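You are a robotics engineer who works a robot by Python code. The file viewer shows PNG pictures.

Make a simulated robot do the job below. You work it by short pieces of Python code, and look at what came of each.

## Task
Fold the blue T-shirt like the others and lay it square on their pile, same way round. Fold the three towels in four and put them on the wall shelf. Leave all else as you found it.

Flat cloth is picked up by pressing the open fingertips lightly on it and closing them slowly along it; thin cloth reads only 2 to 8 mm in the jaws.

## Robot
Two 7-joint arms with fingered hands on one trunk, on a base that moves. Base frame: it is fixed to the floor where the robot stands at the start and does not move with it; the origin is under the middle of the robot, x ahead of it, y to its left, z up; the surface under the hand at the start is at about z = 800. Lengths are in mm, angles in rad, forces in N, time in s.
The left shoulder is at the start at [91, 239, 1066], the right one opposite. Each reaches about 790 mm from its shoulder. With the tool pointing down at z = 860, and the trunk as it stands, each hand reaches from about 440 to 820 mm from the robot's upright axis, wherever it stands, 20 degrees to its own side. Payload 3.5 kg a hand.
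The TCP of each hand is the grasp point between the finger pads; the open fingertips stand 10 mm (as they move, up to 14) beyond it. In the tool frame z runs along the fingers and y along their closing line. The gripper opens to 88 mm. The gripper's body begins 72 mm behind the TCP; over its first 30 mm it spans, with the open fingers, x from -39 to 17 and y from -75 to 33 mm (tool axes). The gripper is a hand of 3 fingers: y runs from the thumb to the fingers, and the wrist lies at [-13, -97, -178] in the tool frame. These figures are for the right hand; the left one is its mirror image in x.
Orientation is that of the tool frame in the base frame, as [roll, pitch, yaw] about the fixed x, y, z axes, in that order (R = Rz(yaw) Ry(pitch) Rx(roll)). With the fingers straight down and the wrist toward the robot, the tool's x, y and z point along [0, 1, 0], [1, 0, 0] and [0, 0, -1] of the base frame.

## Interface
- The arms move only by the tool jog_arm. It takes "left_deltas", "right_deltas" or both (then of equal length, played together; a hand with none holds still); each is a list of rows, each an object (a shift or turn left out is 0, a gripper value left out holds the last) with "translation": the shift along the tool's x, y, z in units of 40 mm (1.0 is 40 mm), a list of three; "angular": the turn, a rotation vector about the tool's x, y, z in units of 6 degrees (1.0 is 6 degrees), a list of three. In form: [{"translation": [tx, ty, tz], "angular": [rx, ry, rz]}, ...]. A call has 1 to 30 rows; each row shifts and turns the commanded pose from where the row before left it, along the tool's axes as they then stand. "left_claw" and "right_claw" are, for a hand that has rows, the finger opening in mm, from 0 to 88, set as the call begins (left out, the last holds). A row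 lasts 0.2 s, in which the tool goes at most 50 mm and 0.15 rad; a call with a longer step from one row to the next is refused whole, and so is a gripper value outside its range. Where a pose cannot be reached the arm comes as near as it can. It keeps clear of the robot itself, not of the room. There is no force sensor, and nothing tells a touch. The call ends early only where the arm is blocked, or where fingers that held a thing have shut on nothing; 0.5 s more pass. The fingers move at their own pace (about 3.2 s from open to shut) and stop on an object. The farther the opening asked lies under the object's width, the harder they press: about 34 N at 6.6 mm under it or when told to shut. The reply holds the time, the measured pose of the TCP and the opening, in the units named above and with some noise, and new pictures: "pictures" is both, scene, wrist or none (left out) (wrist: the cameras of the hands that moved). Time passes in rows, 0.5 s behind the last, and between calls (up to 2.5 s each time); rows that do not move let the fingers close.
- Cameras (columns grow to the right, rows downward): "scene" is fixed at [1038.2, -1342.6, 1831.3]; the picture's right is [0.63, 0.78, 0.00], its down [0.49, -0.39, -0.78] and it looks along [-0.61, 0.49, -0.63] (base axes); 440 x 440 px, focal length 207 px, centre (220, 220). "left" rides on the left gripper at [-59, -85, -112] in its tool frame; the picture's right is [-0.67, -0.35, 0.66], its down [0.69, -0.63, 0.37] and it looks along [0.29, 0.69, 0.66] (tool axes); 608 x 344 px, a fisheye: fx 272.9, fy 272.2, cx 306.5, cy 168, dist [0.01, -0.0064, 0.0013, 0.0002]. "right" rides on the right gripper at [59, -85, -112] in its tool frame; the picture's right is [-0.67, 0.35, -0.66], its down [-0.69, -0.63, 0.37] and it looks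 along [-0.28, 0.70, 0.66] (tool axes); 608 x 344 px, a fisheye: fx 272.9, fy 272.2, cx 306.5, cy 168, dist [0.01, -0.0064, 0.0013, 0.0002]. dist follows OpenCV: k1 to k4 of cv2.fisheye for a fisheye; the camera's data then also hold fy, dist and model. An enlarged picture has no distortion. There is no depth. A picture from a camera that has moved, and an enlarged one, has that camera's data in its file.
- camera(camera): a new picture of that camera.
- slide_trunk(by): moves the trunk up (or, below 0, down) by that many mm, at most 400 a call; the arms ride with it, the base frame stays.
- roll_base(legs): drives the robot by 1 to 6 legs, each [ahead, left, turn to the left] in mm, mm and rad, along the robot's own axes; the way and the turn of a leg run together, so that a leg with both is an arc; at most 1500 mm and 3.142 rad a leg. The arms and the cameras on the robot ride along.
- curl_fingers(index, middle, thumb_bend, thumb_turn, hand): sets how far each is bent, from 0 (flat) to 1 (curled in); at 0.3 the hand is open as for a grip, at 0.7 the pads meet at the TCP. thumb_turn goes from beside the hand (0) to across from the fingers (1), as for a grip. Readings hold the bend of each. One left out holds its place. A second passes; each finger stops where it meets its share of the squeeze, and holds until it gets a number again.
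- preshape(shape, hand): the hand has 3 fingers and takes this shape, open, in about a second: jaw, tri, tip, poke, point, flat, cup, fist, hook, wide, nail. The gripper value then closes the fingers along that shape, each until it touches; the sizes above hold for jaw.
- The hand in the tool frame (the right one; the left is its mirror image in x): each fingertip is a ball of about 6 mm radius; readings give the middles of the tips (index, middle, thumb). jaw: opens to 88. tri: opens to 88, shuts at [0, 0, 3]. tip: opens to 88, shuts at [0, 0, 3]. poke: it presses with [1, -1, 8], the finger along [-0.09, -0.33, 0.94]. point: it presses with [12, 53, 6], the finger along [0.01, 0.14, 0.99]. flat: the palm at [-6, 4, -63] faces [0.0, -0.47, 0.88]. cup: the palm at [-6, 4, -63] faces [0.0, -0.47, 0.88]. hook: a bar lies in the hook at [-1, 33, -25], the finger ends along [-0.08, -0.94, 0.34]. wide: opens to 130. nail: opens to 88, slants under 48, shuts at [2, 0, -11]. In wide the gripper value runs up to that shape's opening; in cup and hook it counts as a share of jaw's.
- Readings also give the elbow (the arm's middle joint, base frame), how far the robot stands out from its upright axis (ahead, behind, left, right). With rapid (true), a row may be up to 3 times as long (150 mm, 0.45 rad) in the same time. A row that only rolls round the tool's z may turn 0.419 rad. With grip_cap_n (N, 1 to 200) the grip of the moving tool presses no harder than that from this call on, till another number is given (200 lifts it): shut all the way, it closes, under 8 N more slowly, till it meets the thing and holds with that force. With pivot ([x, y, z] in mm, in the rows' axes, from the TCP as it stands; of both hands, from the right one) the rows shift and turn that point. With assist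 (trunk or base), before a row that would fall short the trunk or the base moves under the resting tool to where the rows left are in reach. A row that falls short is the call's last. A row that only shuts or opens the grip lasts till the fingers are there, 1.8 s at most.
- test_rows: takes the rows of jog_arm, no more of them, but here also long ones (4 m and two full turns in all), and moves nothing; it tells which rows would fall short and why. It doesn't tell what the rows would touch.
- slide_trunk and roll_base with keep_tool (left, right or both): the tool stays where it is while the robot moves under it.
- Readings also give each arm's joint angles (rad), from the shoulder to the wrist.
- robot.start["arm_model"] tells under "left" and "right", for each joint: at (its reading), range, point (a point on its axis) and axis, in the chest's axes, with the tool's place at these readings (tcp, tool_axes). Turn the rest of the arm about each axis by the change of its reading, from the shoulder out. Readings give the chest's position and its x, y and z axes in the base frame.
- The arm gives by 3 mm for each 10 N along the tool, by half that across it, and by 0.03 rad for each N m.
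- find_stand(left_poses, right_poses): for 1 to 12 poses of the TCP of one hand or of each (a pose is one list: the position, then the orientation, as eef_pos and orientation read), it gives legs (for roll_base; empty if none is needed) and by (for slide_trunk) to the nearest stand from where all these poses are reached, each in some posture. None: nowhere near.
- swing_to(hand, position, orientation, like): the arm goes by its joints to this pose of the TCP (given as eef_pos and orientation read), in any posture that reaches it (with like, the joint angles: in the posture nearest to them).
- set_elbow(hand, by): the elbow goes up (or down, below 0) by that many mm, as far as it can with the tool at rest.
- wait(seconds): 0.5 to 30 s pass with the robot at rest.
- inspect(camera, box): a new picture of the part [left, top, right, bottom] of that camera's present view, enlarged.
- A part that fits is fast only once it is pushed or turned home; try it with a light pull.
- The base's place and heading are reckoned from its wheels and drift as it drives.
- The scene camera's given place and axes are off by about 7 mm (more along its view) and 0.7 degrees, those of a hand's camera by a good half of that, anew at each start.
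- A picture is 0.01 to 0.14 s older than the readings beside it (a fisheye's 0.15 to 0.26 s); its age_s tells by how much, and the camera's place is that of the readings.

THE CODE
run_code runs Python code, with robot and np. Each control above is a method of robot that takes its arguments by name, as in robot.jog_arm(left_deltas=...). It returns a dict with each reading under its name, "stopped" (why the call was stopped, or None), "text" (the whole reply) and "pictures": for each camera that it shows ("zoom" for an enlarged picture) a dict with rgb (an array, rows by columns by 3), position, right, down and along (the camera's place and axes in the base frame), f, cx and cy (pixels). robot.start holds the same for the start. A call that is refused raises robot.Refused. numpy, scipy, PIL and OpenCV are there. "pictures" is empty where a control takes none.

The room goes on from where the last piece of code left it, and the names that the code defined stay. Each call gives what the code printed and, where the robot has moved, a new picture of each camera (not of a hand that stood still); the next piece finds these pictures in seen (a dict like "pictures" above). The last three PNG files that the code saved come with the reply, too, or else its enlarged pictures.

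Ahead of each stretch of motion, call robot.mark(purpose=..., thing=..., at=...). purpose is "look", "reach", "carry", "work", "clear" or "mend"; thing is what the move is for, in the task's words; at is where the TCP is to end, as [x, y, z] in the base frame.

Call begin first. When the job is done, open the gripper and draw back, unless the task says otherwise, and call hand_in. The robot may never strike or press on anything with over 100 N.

Request:
begin()

```text
The code runs in /workdir/runs/start0.
clock: 0.0
left_eef_pos: [418.2, 288.9, 983.7]
left_orientation: [-3.142, 0.002, 1.571]
left_grip_width: 87.8
left_shape: jaw
left_bend: [0.3, 0.3, 0.3, 0.97]
left_fingertips: [[-4.8, 49.3, 2.2], [8.9, 49.7, 2.8], [0.1, -50.1, 1.1]]
left_joint angles: [0.593, 2.033, -0.105, 2.447, 1.803, -1.215, 1.45]
left_elbow: [122.0, 508.0, 1202.0]
right_eef_pos: [434.8, -90.4, 1047.3]
right_orientation: [-3.14, 0.0, 1.571]
right_grip_width: 87.6
right_shape: jaw
right_bend: [0.3, 0.3, 0.3, 0.97]
right_fingertips: [[5.4, 48.8, 2.4], [-9.0, 49.6, 3.0], [-0.5, -50.1, 0.9]]
right_joint angles: [2.114, 1.134, -1.236, 2.278, -2.311, 1.932, -2.142]
right_elbow: [325.0, -391.0, 1219.0]
trunk travel left (down, up): [-155.0, 299.0]
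robot x, y, heading: [-0.4, 2.4, 0.001]
stands out: [500.0, 230.0, 580.0, 450.0]
chest position: [43.9, 0.8, 1073.1]
chest axes: [[0.9716, -0.0002, -0.2366], [0.0, 1.0, -0.0007], [0.2366, 0.0007, 0.9716]]
at 0 s; pictures: scene, right, left
```

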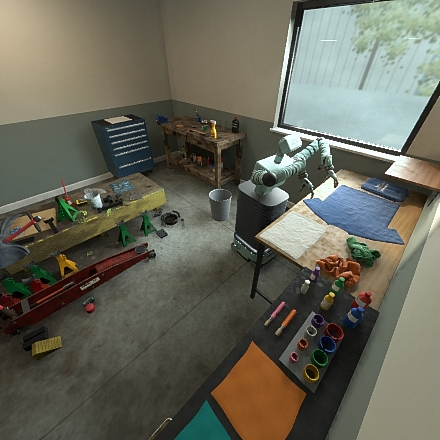

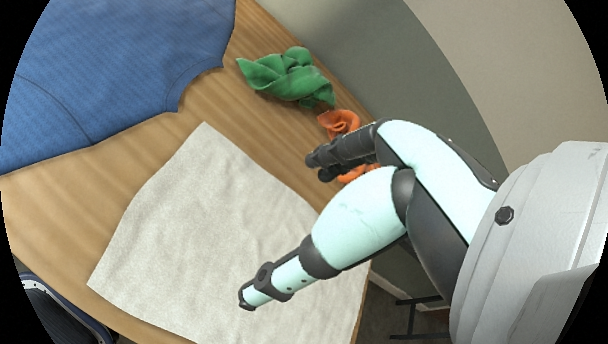

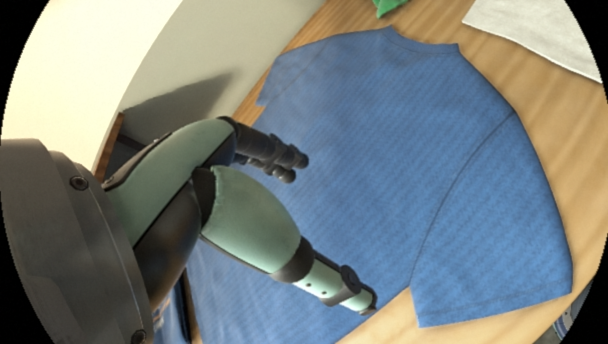

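```python
import json
print(robot.start.keys())
for k,v in robot.start.items():
    if k not in ('pictures','text'): print(k, v)
for c,p in robot.start['pictures'].items():
    print(c,{k:v for k,v in p.items() if k!='rgb'})
z1=robot.inspect(camera='scene',box=[250,140,440,330])
z2=robot.inspect(camera='scene',box=[340,140,440,240])
z3=robot.inspect(camera='scene',box=[300,215,400,315])
print({k:v for k,v in z1['pictures']['zoom'].items() if k!='rgb'}, z1['pictures']['zoom']['rgb'].shape)
```

```text
dict_keys(['stopped', 'text', 'clock', 'left_eef_pos', 'left_orientation', 'left_grip_width', 'left_shape', 'left_bend', 'left_fingertips', 'left_joint angles', 'left_elbow', 'right_eef_pos', 'right_orientation', 'right_grip_width', 'right_shape', 'right_bend', 'right_fingertips', 'right_joint angles', 'right_elbow', 'trunk travel left (down, up)', 'robot x, y, heading', 'stands out', 'chest position', 'chest axes', 'pictures', 'arm_model'])
stopped None
clock 0.0
left_eef_pos [418.2, 288.9, 983.7]
left_orientation [-3.142, 0.002, 1.571]
left_grip_width 87.8
left_shape jaw
left_bend [0.3, 0.3, 0.3, 0.97]
left_fingertips [[-4.8, 49.3, 2.2], [8.9, 49.7, 2.8], [0.1, -50.1, 1.1]]
left_joint angles [0.593, 2.033, -0.105, 2.447, 1.803, -1.215, 1.45]
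left_elbow [122.0, 508.0, 1202.0]
right_eef_pos [434.8, -90.4, 1047.3]
right_orientation [-3.14, 0.0, 1.571]
right_grip_width 87.6
right_shape jaw
right_bend [0.3, 0.3, 0.3, 0.97]
right_fingertips [[5.4, 48.8, 2.4], [-9.0, 49.6, 3.0], [-0.5, -50.1, 0.9]]
right_joint angles [2.114, 1.134, -1.236, 2.278, -2.311, 1.932, -2.142]
right_elbow [325.0, -391.0, 1219.0]
trunk travel left (down, up) [-155.0, 299.0]
robot x, y, heading [-0.4, 2.4, 0.001]
stands out [500.0, 230.0, 580.0, 450.0]
chest position [43.9, 0.8, 1073.1]
chest axes [[0.9716, -0.0002, -0.2366], [0.0, 1.0, -0.0007], [0.2366, 0.0007, 0.9716]]
arm_model {'left': {'at': [0.59411, 2.03366, -0.10542, 2.4466, 1.80327, -1.21475, 1.45019], 'range': [[-1.15192, 2.96706], [-0.40143, 2.56563], [-2.56563, 2.56563], [0.03491, 2.51327], [-2.86234, 2.86234], [-2.86234, 2.86234], [-3.00197, 3.00197]], 'point': [[36.4, 172.2, 0.7], [47.5, 238.6, 4.1], [39.2, 320.2, 42.0], [45.2, 506.9, 143.8], [121.1, 450.2, 159.0], [244.5, 300.2, 153.2], [287.2, 300.2, 118.5]], 'axis': [[0.0011, -0.9551, -0.2962], [0.827, -0.1657, 0.5372], [0.0922, -0.9027, -0.4203], [0.4645, 0.4123, -0.7838], [-0.6348, 0.7721, 0.03], [-0.9305, -0.1036, -0.3513], [-0.7758, 0.0001, 0.631]], 'slides': [False, False, False, False, False, False, False], 'tcp': [381.2, 287.5, 3.8], 'tool_axes': [[0.0004, 1.0, 0.0004], [0.9708, -0.0005, 0.2398], [0.2398, 0.0003, -0.9708]]}, 'right': {'at': [2.1129, 1.13499, -1.23587, 2.27853, -2.31012, 1.93156, -2.14204], 'range': [[-1.15192, 2.96706], [-0.40143, 2.56563], [-2.56563, 2.56563], [0.03491, 2.51327], [-2.86234, 2.86234], [-2.86234, 2.86234], [-3.00197, 3.00197]], 'point': [[36.4, -173.8, 0.5], [53.4, -232.3, 29.3], [105.2, -287.0, 79.1], [238.5, -391.8, 207.7], [254.8, -298.9, 224.9], [245.7, -104.8, 218.5], [288.3, -104.7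, 183.7]], 'axis': [[-0.0008, -0.9555, 0.2949], [0.5185, -0.2525, -0.817], [0.5733, -0.6062, 0.5512], [-0.6982, -0.0094, 0.7159], [-0.0469, 0.9984, -0.0327], [-0.0732, 0.4688, -0.8803], [0.775, 0.0012, -0.632]], 'slides': [False, False, False, False, False, False, False], 'tcp': [382.2, -91.9, 68.9], 'tool_axes': [[-0.001, 1.0, 0.0008], [0.9711, 0.0008, 0.2386], [0.2386, 0.001, -0.9711]]}}
scene {'position': array([ 1038.2, -1342.6,  1831.3]), 'right': array([0.6253, 0.7804, 0.    ]), 'down': array([ 0.4911, -0.3935, -0.7772]), 'along': array([-0.6065,  0.486 , -0.6293]), 'f': 207.3, 'cx': 220.0, 'cy': 220.0, 'age_s': 0.051}
right {'position': array([ 349.2,  -31.2, 1160.1]), 'right': array([ 0.3496, -0.6694,  0.6555]), 'down': array([-0.628 , -0.6866, -0.3662]), 'along': array([ 0.6952, -0.2836, -0.6604]), 'f': 272.9, 'cx': 306.5, 'cy': 168.0, 'fy': 272.2, 'dist': array([ 0.01  , -0.0064,  0.0013,  0.0002]), 'model': 'fisheye', 'age_s': 0.207}
left {'position': array([ 333.5,  229.3, 1096. ]), 'right': array([-0.3472, -0.6705, -0.6558]), 'down': array([-0.6294,  0.6849, -0.3671]), 'along': array([ 0.6953,  0.2852, -0.6597]), 'f': 272.9, 'cx': 306.5, 'cy': 168.0, 'fy': 272.2, 'dist': array([ 0.01  , -0.0064,  0.0013,  0.0002]), 'model': 'fisheye', 'age_s': 0.211}
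{'position': array([ 1038.2, -1342.6,  1831.3]), 'right': array([0.6253, 0.7804, 0.    ]), 'down': array([ 0.4911, -0.3935, -0.7772]), 'along': array([-0.6065,  0.486 , -0.6293]), 'f': 480.1, 'cx': -69.5, 'cy': 185.3, 'age_s': 0.051} (440, 440, 3)
at 0 s; pictures: 002_zoom.png, 003_zoom.png, 004_zoom.png
```

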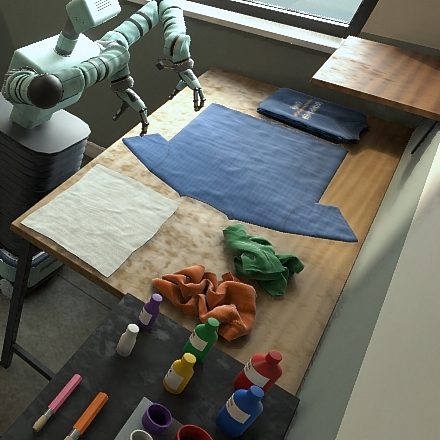

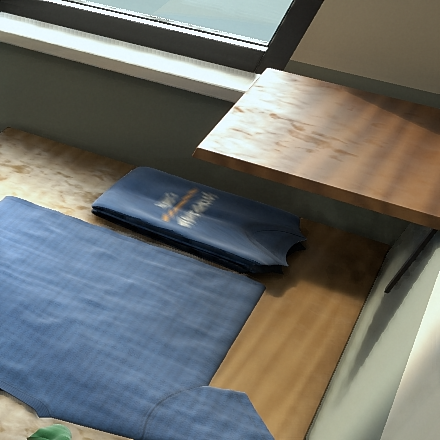

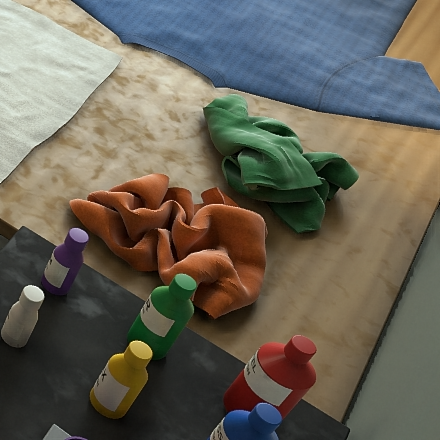

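```python
import cv2, numpy as np
from PIL import Image
from scipy.spatial.transform import Rotation as Rot
def proj(p, P):
    P=np.asarray(P,float); d=P-np.asarray(p['position'])
    x=d@np.asarray(p['right']); y=d@np.asarray(p['down']); z=d@np.asarray(p['along'])
    if p.get('model')=='fisheye':
        r=np.hypot(x,y)+1e-9; th=np.arctan2(r,z); k=p['dist']
        td=th*(1+k[0]*th**2+k[1]*th**4+k[2]*th**6+k[3]*th**8)
        u=p['cx']+p['f']*td*x/r; v=p['cy']+p['fy']*td*y/r
        u=np.where(th>1.35,-1e4,u)
    else:
        zz=np.where(z>1,z,1e-3)
        u=p['cx']+p['f']*x/zz; v=p['cy']+p.get('fy',p['f'])*y/zz
    return np.stack([u,v],-1)
def ray(p,u,v):
    if p.get('model')=='fisheye':
        a=(u-p['cx'])/p['f']; b=(v-p['cy'])/p['fy']; td=np.hypot(a,b)+1e-12; th=td; k=p['dist']
        for _ in range(20): th=td/(1+k[0]*th**2+k[1]*th**4+k[2]*th**6+k[3]*th**8)
        d=np.array([np.sin(th)*a/td,np.sin(th)*b/td,np.cos(th)])
    else:
        d=np.array([(u-p['cx'])/p['f'],(v-p['cy'])/p.get('fy',p['f']),1.])
    d=d[0]*np.asarray(p['right'])+d[1]*np.asarray(p['down'])+d[2]*np.asarray(p['along'])
    return d/np.linalg.norm(d)
def hit(p,u,v,z=800):
    d=ray(p,u,v); o=np.asarray(p['position']); return o+d*(z-o[2])/d[2]
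def tri(obs):
    A=np.zeros((3,3)); b=np.zeros(3)
    for p,u,v in obs:
        d=ray(p,u,v); M=np.eye(3)-np.outer(d,d); A+=M; b+=M@np.asarray(p['position'])
    X=np.linalg.solve(A,b)
    return X,[float(np.linalg.norm(np.cross(X-np.asarray(p['position']),ray(p,u,v)))) for p,u,v in obs]
def ortho(p,xr=(250,1150),yr=(-650,900),z=800,s=0.8,grid=100,name=None):
    # picture: up=+x, left=+y
    W=int((yr[1]-yr[0])*s); H=int((xr[1]-xr[0])*s)
    ys=yr[1]-(np.arange(W)+.5)/s; xs=xr[1]-(np.arange(H)+.5)/s
    X,Y=np.meshgrid(xs,ys,indexing='ij')
    uv=proj(p,np.stack([X,Y,np.full_like(X,z)],-1)).astype(np.float32)
    im=cv2.remap(np.ascontiguousarray(p['rgb']),uv[...,0]-0.5*0,uv[...,1]-0.5*0,cv2.INTER_CUBIC)
    if grid: im=addgrid(im,xr,yr,s,grid)
    if name: Image.fromarray(im).save(name)
    return im
def addgrid(im,xr,yr,s,grid):
    ov=im.copy(); H,W=im.shape[:2]
    for x in np.arange(np.ceil(xr[0]/grid)*grid,xr[1],grid):
        r=int(round((xr[1]-x)*s)); cv2.line(ov,(0,r),(W,r),(255,255,0),1)
    for y in np.arange(np.ceil(yr[0]/grid)*grid,yr[1],grid):
        c=int(round((yr[1]-y)*s)); cv2.line(ov,(c,0),(c,H),(255,255,0),1)
    im=cv2.addWeighted(im,0.7,ov,0.3,0)
    for x in np.arange(np.ceil(xr[0]/grid)*grid,xr[1],grid):
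        r=int(round((xr[1]-x)*s)); cv2.putText(im,str(int(x)),(2,r-2),0,0.4,(255,0,255),1)
    for y in np.arange(np.ceil(yr[0]/grid)*grid,yr[1],grid):
        c=int(round((yr[1]-y)*s)); cv2.putText(im,str(int(y)),(c+2,11),0,0.4,(255,0,255),1)
    return im
def zoom(cam,box):
    return robot.inspect(camera=cam,box=[int(b) for b in box])['pictures']['zoom']
def scene_map(xr=(250,1150),yr=(-650,900),z=800,s=0.8,grid=100,name='map.png',size=74):
    sc=robot.start['pictures']['scene']
    cs=proj(sc,np.array([[x,y,z] for x in xr for y in yr]))
    u0,v0=np.maximum(np.floor(cs.min(0)),0); u1,v1=np.minimum(np.ceil(cs.max(0)),440)
    nu=max(1,int(np.ceil((u1-u0)/(size-4)))); nv=max(1,int(np.ceil((v1-v0)/(size-4))))
    out=None
    for i in range(nu):
        for j in range(nv):
            a=min(u0+i*(size-4),440-size); b=min(v0+j*(size-4),440-size)
            p=zoom('scene',[a,b,a+size,b+size])
            im=ortho(p,xr,yr,z,s,0)
            q=dict(p); q['rgb']=np.full_like(p['rgb'],255); m=ortho(q,xr,yr,z,s,0)[...,0]>=254
            m=cv2.erode(m.astype(np.uint8),np.ones((3,3)))>0
            if out is None: out=im
            out[m]=im[m]
    if grid: out=addgrid(out,xr,yr,s,grid)
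    if name: Image.fromarray(out).save(name)
    return out
S0=robot.start['pictures']
scene_map()
ortho(S0['right'],name='r.png'); ortho(S0['left'],name='l.png');
```

```text
at 0 s; pictures: map.png, r.png, l.png
```

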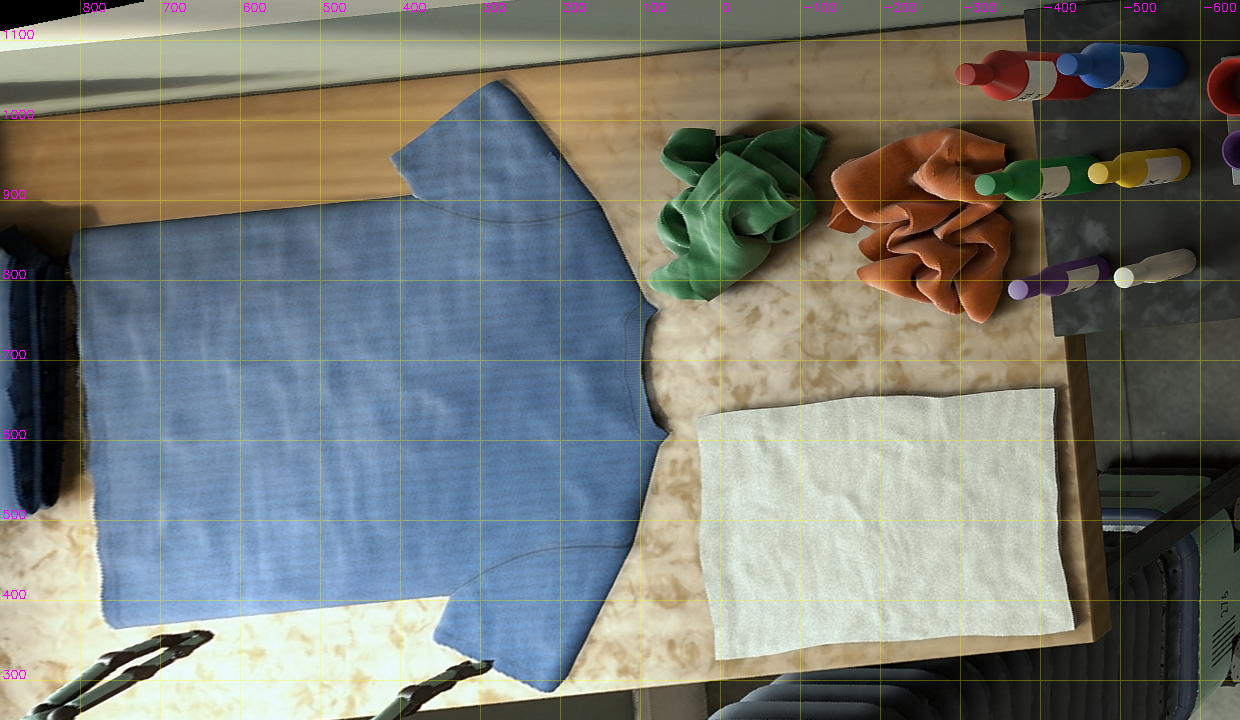

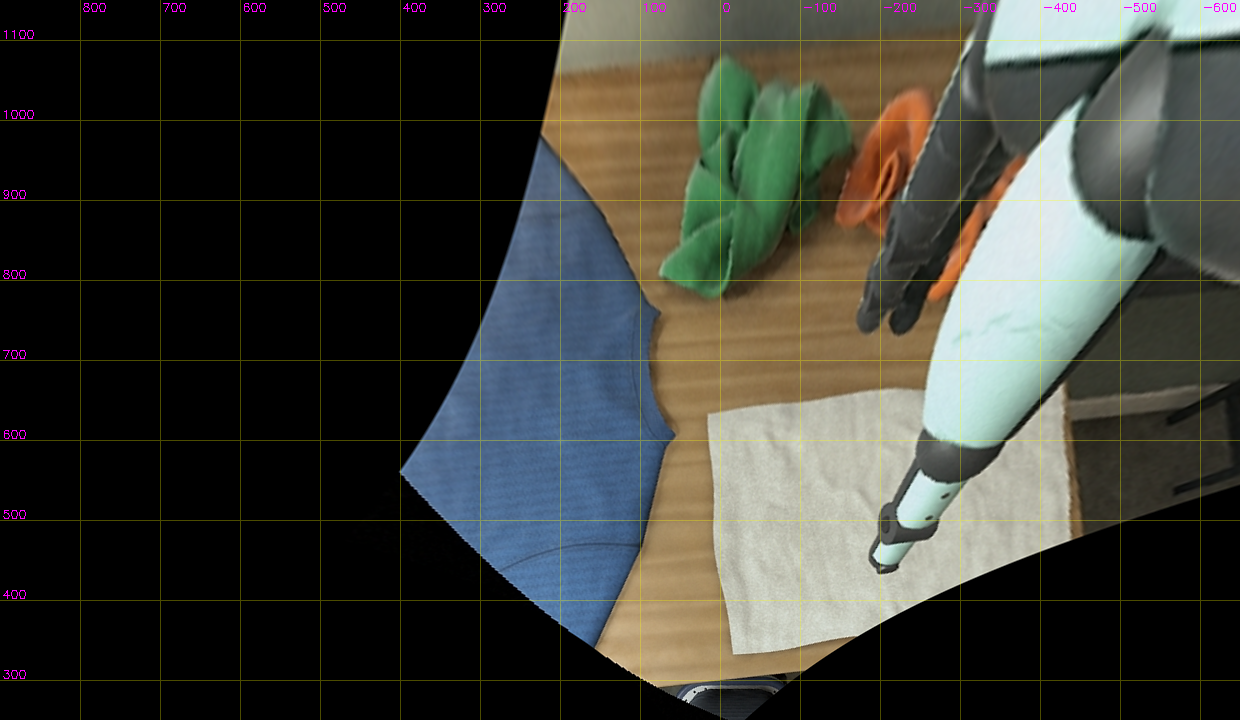

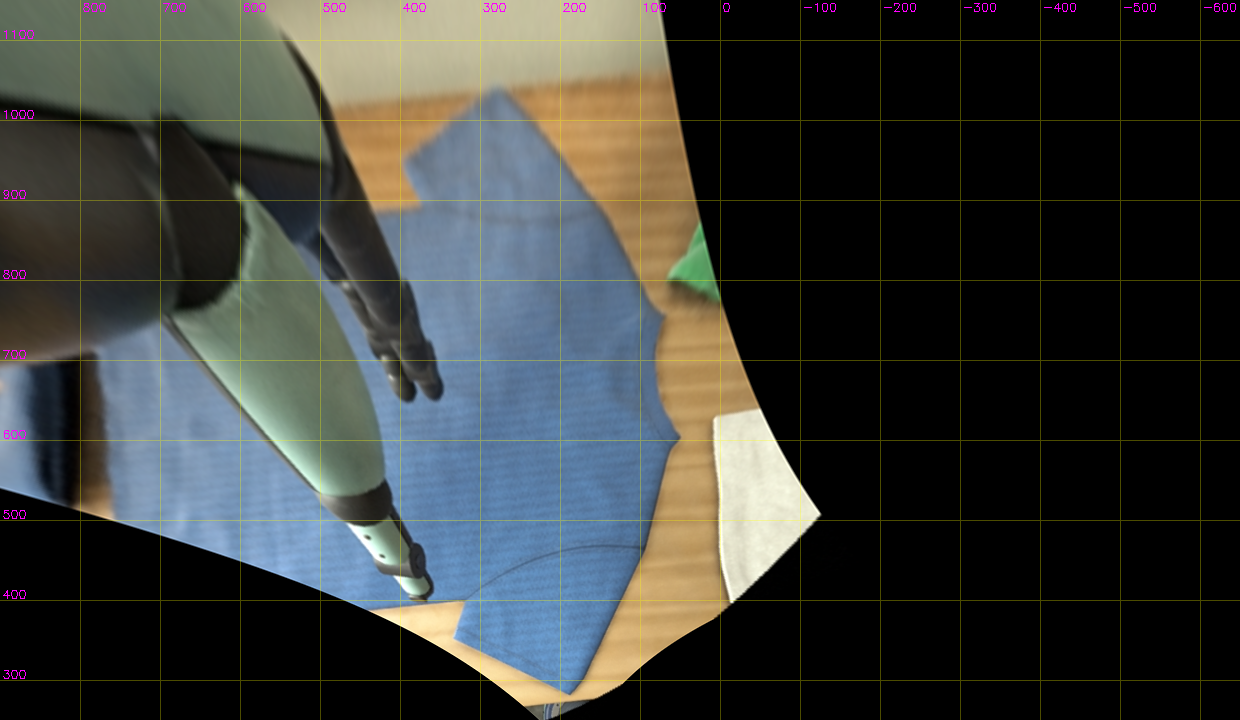

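```python
p=zoom('scene',[355,165,415,225])
Image.fromarray(cv2.resize(p['rgb'],None,fx=2.5,fy=2.5,interpolation=cv2.INTER_CUBIC)).save('pile.png')
PZ=p
scene_map(xr=(150,1200),yr=(600,1400),z=830,s=1.0,name='map.png')
p=zoom('scene',[366,140,440,214]); SH=p
Image.fromarray(cv2.resize(p['rgb'],None,fx=2,fy=2,interpolation=cv2.INTER_CUBIC)).save('shelf.png')
```

```text
at 0 s; pictures: pile.png, map.png, shelf.png
```

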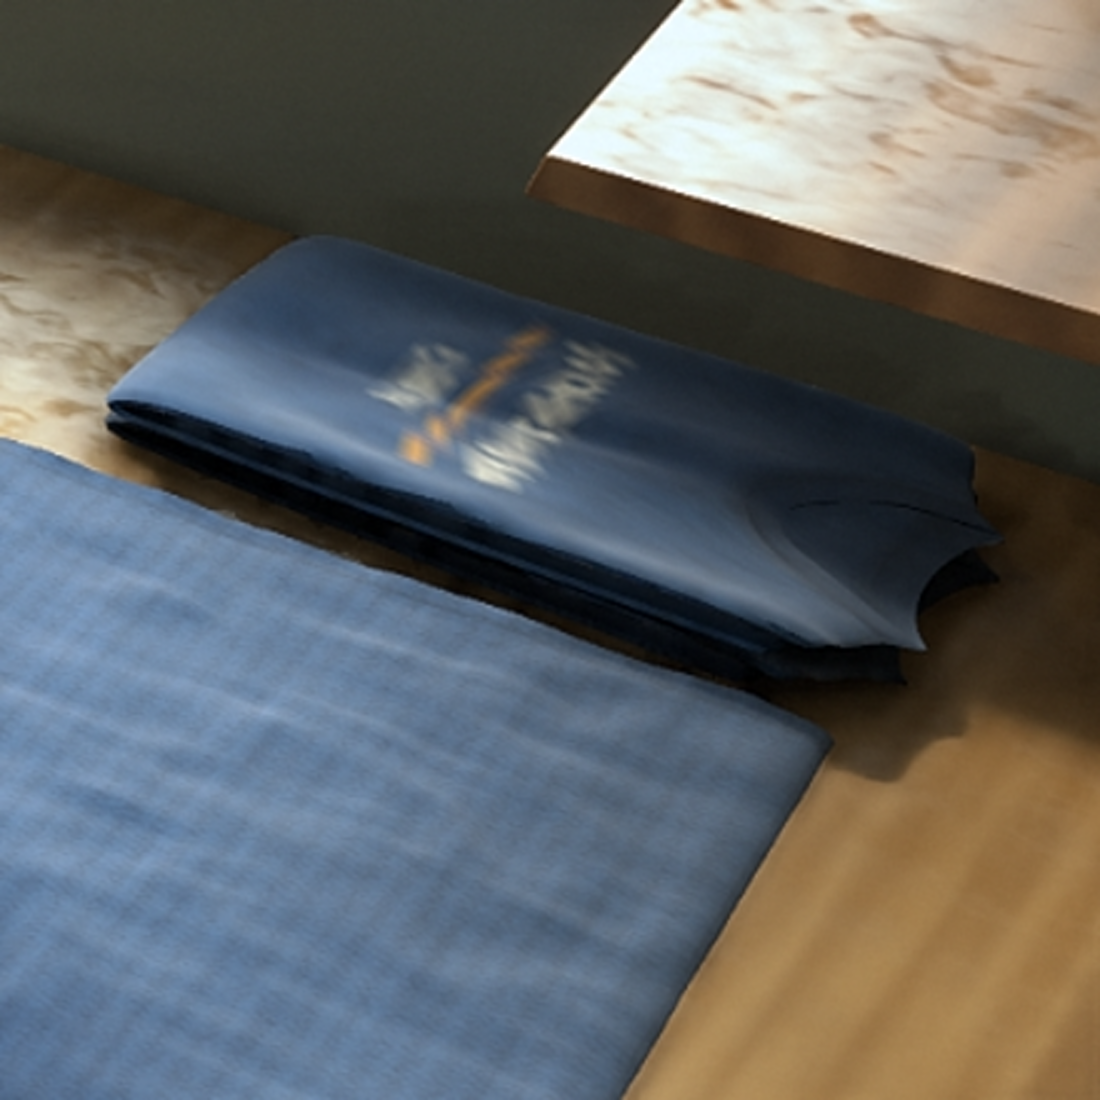

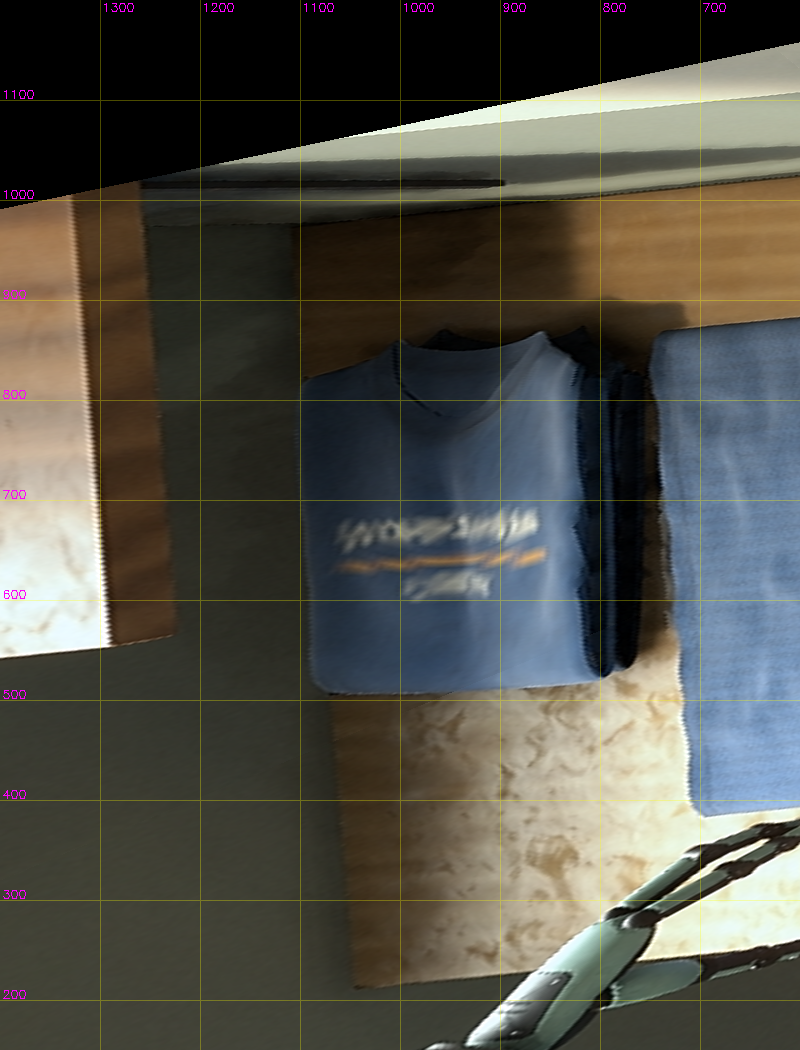

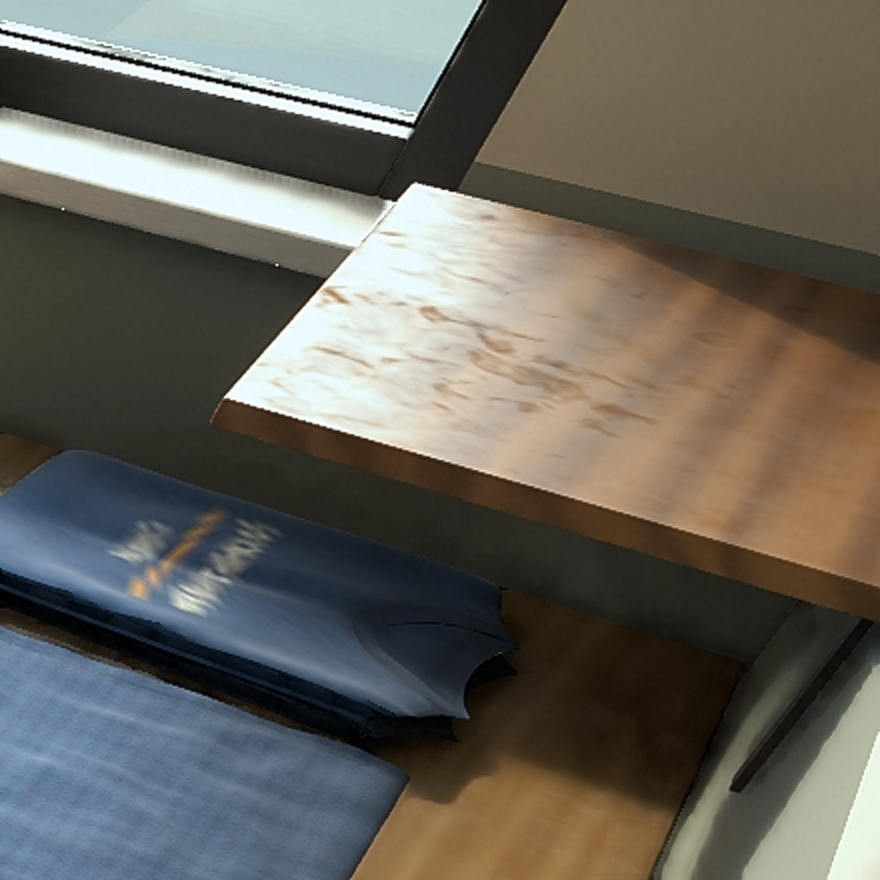

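```python
p=zoom('scene',[190,120,350,280])
Image.fromarray(cv2.resize(p['rgb'],None,fx=2,fy=2,interpolation=cv2.INTER_CUBIC)).save('a.png')
p=zoom('left',[60,80,200,220]); LZ=p
Image.fromarray(cv2.resize(p['rgb'],None,fx=2,fy=2,interpolation=cv2.INTER_CUBIC)).save('b.png')
print({k:v for k,v in p.items() if k!='rgb'},p['rgb'].shape)
p=zoom('left',[110,224,230,344]); LZ2=p
Image.fromarray(cv2.resize(p['rgb'],None,fx=2,fy=2,interpolation=cv2.INTER_CUBIC)).save('c.png')
```

```text
{'position': array([ 333.5,  229.3, 1096. ]), 'right': array([-0.3472, -0.6705, -0.6558]), 'down': array([-0.6294,  0.6849, -0.3671]), 'along': array([ 0.6953,  0.2852, -0.6597]), 'f': 661.9, 'cx': 880.1, 'cy': 371.7, 'age_s': 0.211} (608, 608, 3)
at 0 s; pictures: a.png, b.png, c.png
```

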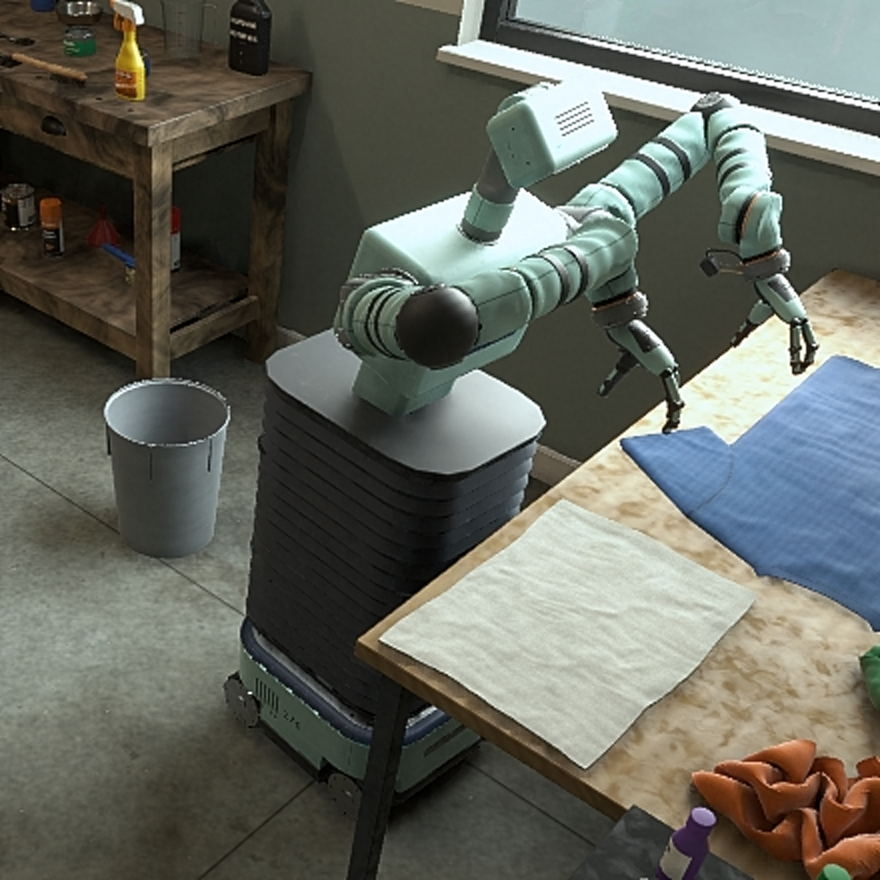

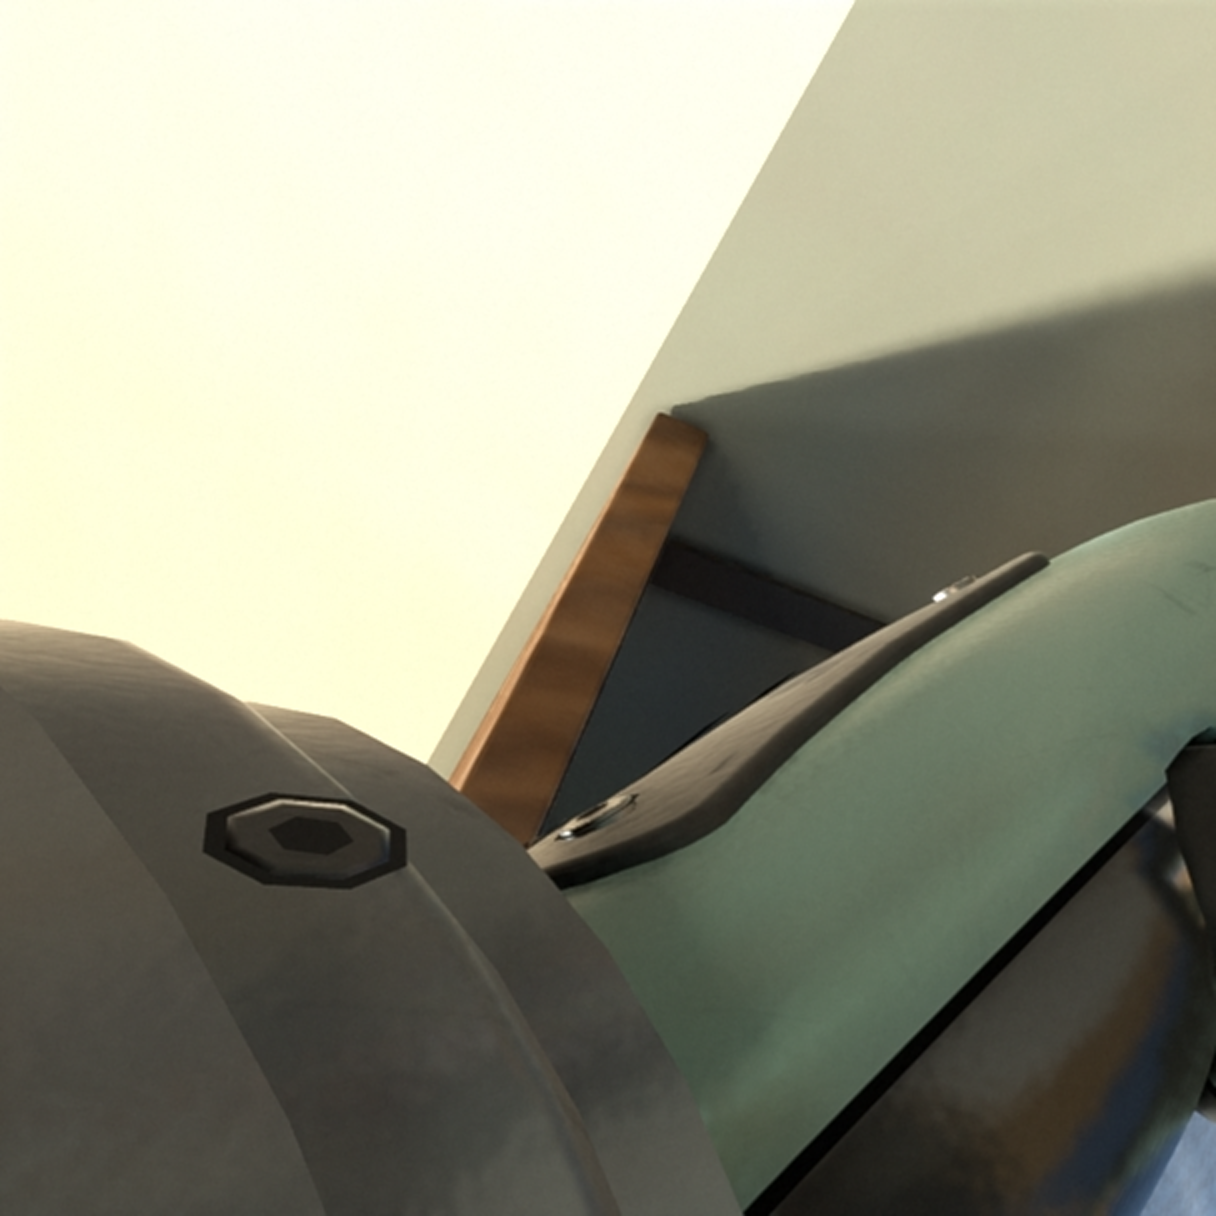

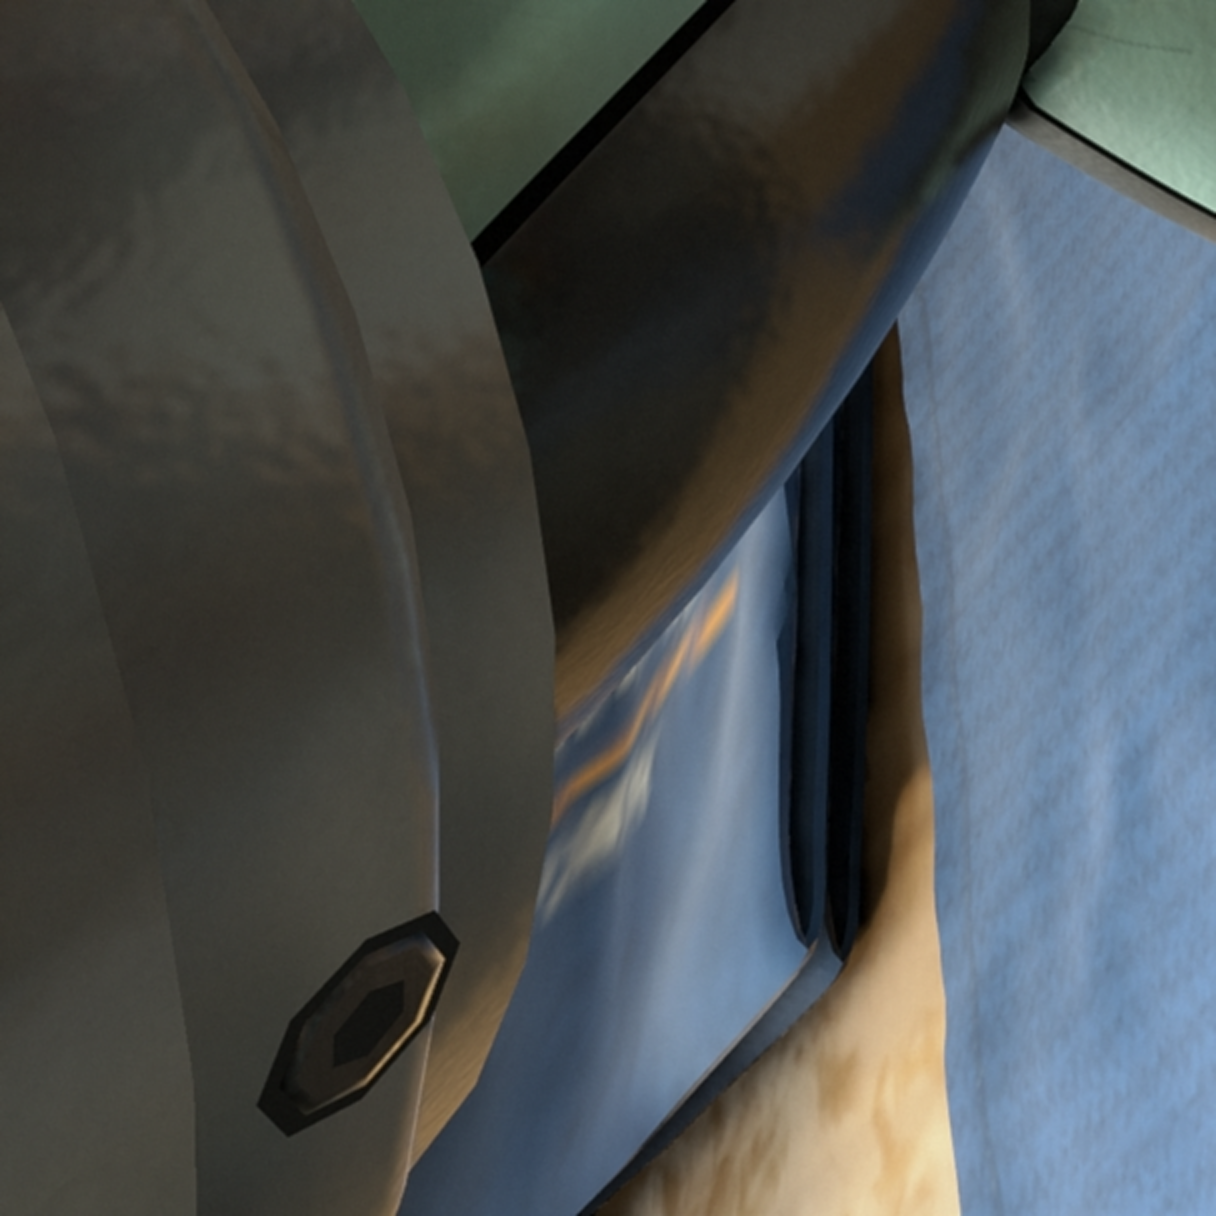

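```python
for z in (1060,1075,1085,1095):
    print(z,hit(SH,226/2,401/2,z).round(),hit(SH,415/2,183/2,z).round(),hit(SH,880/2,584/2,z).round(),hit(SH,880/2,295/2,z).round())
for uv in [(662,413),(707,432),(450,785),(530,845)]:
    d=ray(LZ,uv[0]/2,uv[1]/2); print(uv,d.round(3), (LZ['position']+d*(1025-333.5)/d[0]).round())
# pile near-right corner
print(tri([(PZ,108/2.5,402/2.5),(LZ2,808/2,945/2)]))
print(tri([(PZ,108/2.5,425/2.5),(LZ2,843/2,962/2)]))
print(tri([(PZ,412/2.5,460/2.5),(LZ2,732/2,580/2)]))
# table height from left/right views
L=S0['left'];R=S0['right']
zl=zoom('left',[420,0,520,100]); zr=zoom('right',[140,60,240,160])
Image.fromarray(np.hstack([zl['rgb'],zr['rgb']])).save('a.png')
print(zl['rgb'].shape)
```

```text
1060 [ 669.  680. 1060.] [ 612. 1227. 1060.] [1014.  719. 1060.] [ 904. 1248. 1060.]
1075 [ 676.  640. 1075.] [ 620. 1177. 1075.] [1014.  679. 1075.] [ 906. 1198. 1075.]
1085 [ 680.  614. 1085.] [ 626. 1144. 1085.] [1015.  653. 1085.] [ 908. 1164. 1085.]
1095 [ 685.  588. 1095.] [ 631. 1111. 1095.] [1015.  626. 1095.] [ 910. 1131. 1095.]
(662, 413) [ 0.862  0.507 -0.018] [1025.  636. 1081.]
(707, 432) [ 0.862  0.506 -0.04 ] [1025.  635. 1064.]
(450, 785) [ 0.724  0.689 -0.016] [1025.  888. 1081.]
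(530, 845) [ 0.709  0.703 -0.057] [1025.  915. 1040.]
(array([517.97813278, 814.27340403, 815.03460998]), [5.666346338041505, 5.666346338041509])
(array([518.0538492 , 833.55868343, 794.27490826]), [5.633712931034753, 5.633712931034574])
(array([646.97764998, 851.31250358, 827.17208201]), [4.456675906030034, 4.456675906030284])
(608, 608, 3)
at 0 s; pictures: a.png
```

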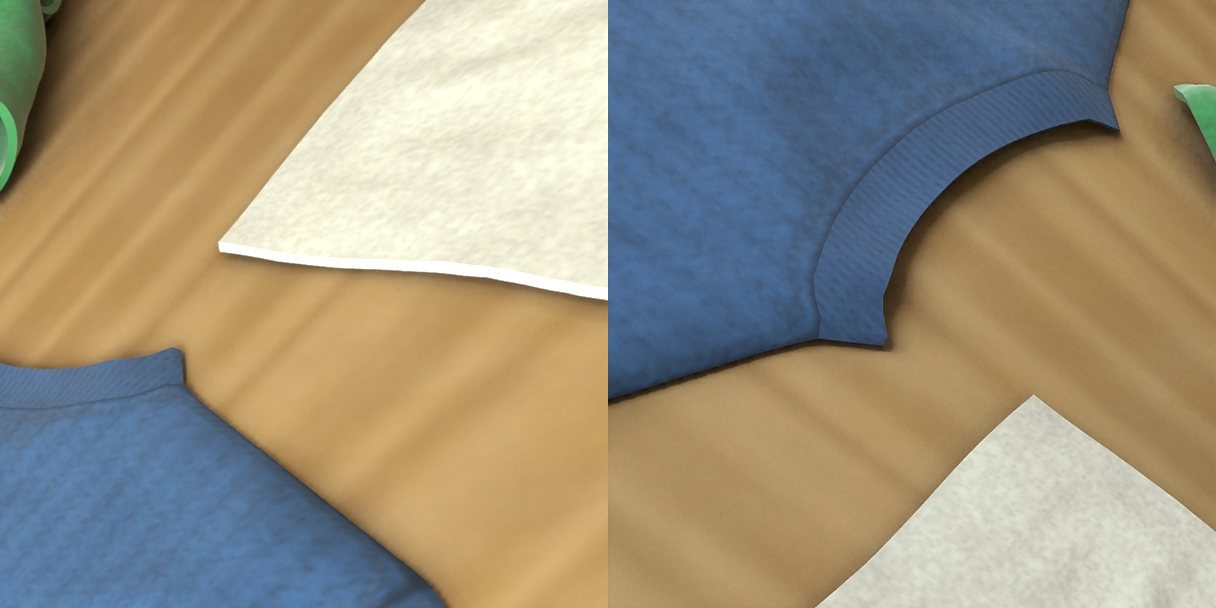

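```python
print(tri([(zl,219,242),(zr,1034-608,395)]))
print(tri([(zl,178,348),(zr,886-608,345)]))
print(tri([(zl,186,386),(zr,819-608,339)]))
import inspect as _i
print([m for m in dir(robot) if not m.startswith('_')])
for m in ['jog_arm','test_rows','find_stand','swing_to','slide_trunk','roll_base','mark','preshape','curl_fingers','set_elbow']:
    try: print(m,_i.signature(getattr(robot,m)), (getattr(robot,m).__doc__ or '')[:300])
    except Exception as e: print(m,e)
print(robot.start['text'])
```

```text
(array([621.20640858,  12.00447054, 810.21346523]), [2.47040352641069, 2.4704035264108946])
(array([600.56256878,  51.68636909, 804.26052502]), [2.0595432974696712, 2.059543297469961])
(array([585.31211839,  63.61229793, 803.13017143]), [2.924250408776531, 2.9242504087767394])
['Refused', 'start']
jog_arm (**given) 
test_rows (**given) 
find_stand (**given) 
swing_to (**given) 
slide_trunk (**given) 
roll_base (**given) 
mark (**given) 
preshape (**given) 
curl_fingers (**given) 
set_elbow (**given) 
clock: 0.0
left_eef_pos: [418.2, 288.9, 983.7]
left_orientation: [-3.142, 0.002, 1.571]
left_grip_width: 87.8
left_shape: jaw
left_bend: [0.3, 0.3, 0.3, 0.97]
left_fingertips: [[-4.8, 49.3, 2.2], [8.9, 49.7, 2.8], [0.1, -50.1, 1.1]]
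left_joint angles: [0.593, 2.033, -0.105, 2.447, 1.803, -1.215, 1.45]
left_elbow: [122.0, 508.0, 1202.0]
right_eef_pos: [434.8, -90.4, 1047.3]
right_orientation: [-3.14, 0.0, 1.571]
right_grip_width: 87.6
right_shape: jaw
right_bend: [0.3, 0.3, 0.3, 0.97]
right_fingertips: [[5.4, 48.8, 2.4], [-9.0, 49.6, 3.0], [-0.5, -50.1, 0.9]]
right_joint angles: [2.114, 1.134, -1.236, 2.278, -2.311, 1.932, -2.142]
right_elbow: [325.0, -391.0, 1219.0]
trunk travel left (down, up): [-155.0, 299.0]
robot x, y, heading: [-0.4, 2.4, 0.001]
stands out: [500.0, 230.0, 580.0, 450.0]
chest position: [43.9, 0.8, 1073.1]
chest axes: [[0.9716, -0.0002, -0.2366], [0.0, 1.0, -0.0007], [0.2366, 0.0007, 0.9716]]
at 0 s; pictures: none, as the robot has not moved
```

```python
def Rm(o): return Rot.from_euler('xyz',o).as_matrix()
def tips(r,h):
    return np.array(r[h+'_eef_pos'])+np.array(r[h+'_fingertips'])@Rm(r[h+'_orientation']).T
def tipview(r,h,cam='scene',half=20,sc=1.5):
    T=tips(r,h); c=proj(S0['scene'],T).mean(0)
    p=zoom('scene',[c[0]-half,c[1]-half,c[0]+half,c[1]+half])
    im=cv2.resize(p['rgb'],None,fx=sc,fy=sc,interpolation=cv2.INTER_CUBIC)
    uv=proj(p,T)*sc
    for u,v in uv: cv2.circle(im,(int(u),int(v)),2,(255,0,0),-1)
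    print(h,uv.round(1).tolist())
    return p,im
pa,ia=tipview(robot.start,'right'); pb,ib=tipview(robot.start,'left')
Image.fromarray(np.hstack([ia,ib])).save('a.png')
PHI=np.radians(5.5)
EA=np.array([np.cos(PHI),np.sin(PHI),0]); EB=np.array([-np.sin(PHI),np.cos(PHI),0]); EZ=np.array([0,0,1.])
def ab(P): P=np.asarray(P,float); return np.stack([P@EA,P@EB,P[...,2]],-1)
def W(a,b,z): return a*EA+b*EB+z*EZ
print('far-left table corner',ab(hit(SH,742/2,662/2,800)).round())
print('shelf',ab(hit(SH,226/2,401/2,1082)).round(),ab(hit(SH,415/2,183/2,1082)).round(),ab(hit(SH,880/2,584/2,1082)).round(),ab(hit(SH,880/2,295/2,1082)).round())
for z in (950,1000,1030,1060):
    print('sill',z,[ab(hit(SH,u/2,v/2,z)).round() for u,v in [(5,108),(0,150),(0,196),(360,250),(330,278)]])
for h in ('left','right'):
    p=S0[h]; im=cv2.resize(p['rgb'],None,fx=2,fy=2,interpolation=cv2.INTER_CUBIC)
    for u,v in proj(p,tips(robot.start,h))*2: cv2.circle(im,(int(u),int(v)),2,(255,0,0),-1)
    Image.fromarray(im).save(h+'.png')
```

```text
right [[415.9, 372.6], [397.8, 386.3], [207.9, 278.0]]
left [[399.2, 375.5], [413.9, 368.1], [217.2, 292.8]]
far-left table corner [1079. 1083.  800.]
shelf [ 736.  554. 1082.] [ 732. 1089. 1082.] [1073.  560. 1082.] [1016. 1082. 1082.]
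sill 950 [array([ 374., 1470.,  950.]), array([ 407., 1347.,  950.]), array([ 444., 1225.,  950.]), array([ 705., 1320.,  950.]), array([ 702., 1232.,  950.])]
sill 1000 [array([ 404., 1305., 1000.]), array([ 435., 1189., 1000.]), array([ 470., 1074., 1000.]), array([ 716., 1163., 1000.]), array([ 713., 1081., 1000.])]
sill 1030 [array([ 422., 1206., 1030.]), array([ 452., 1094., 1030.]), array([ 486.,  984., 1030.]), array([ 723., 1069., 1030.]), array([ 720.,  990., 1030.])]
sill 1060 [array([ 440., 1107., 1060.]), array([ 469., 1000., 1060.]), array([ 502.,  893., 1060.]), array([ 730.,  976., 1060.]), array([ 727.,  899., 1060.])]
at 0 s; pictures: a.png, left.png, right.png
```

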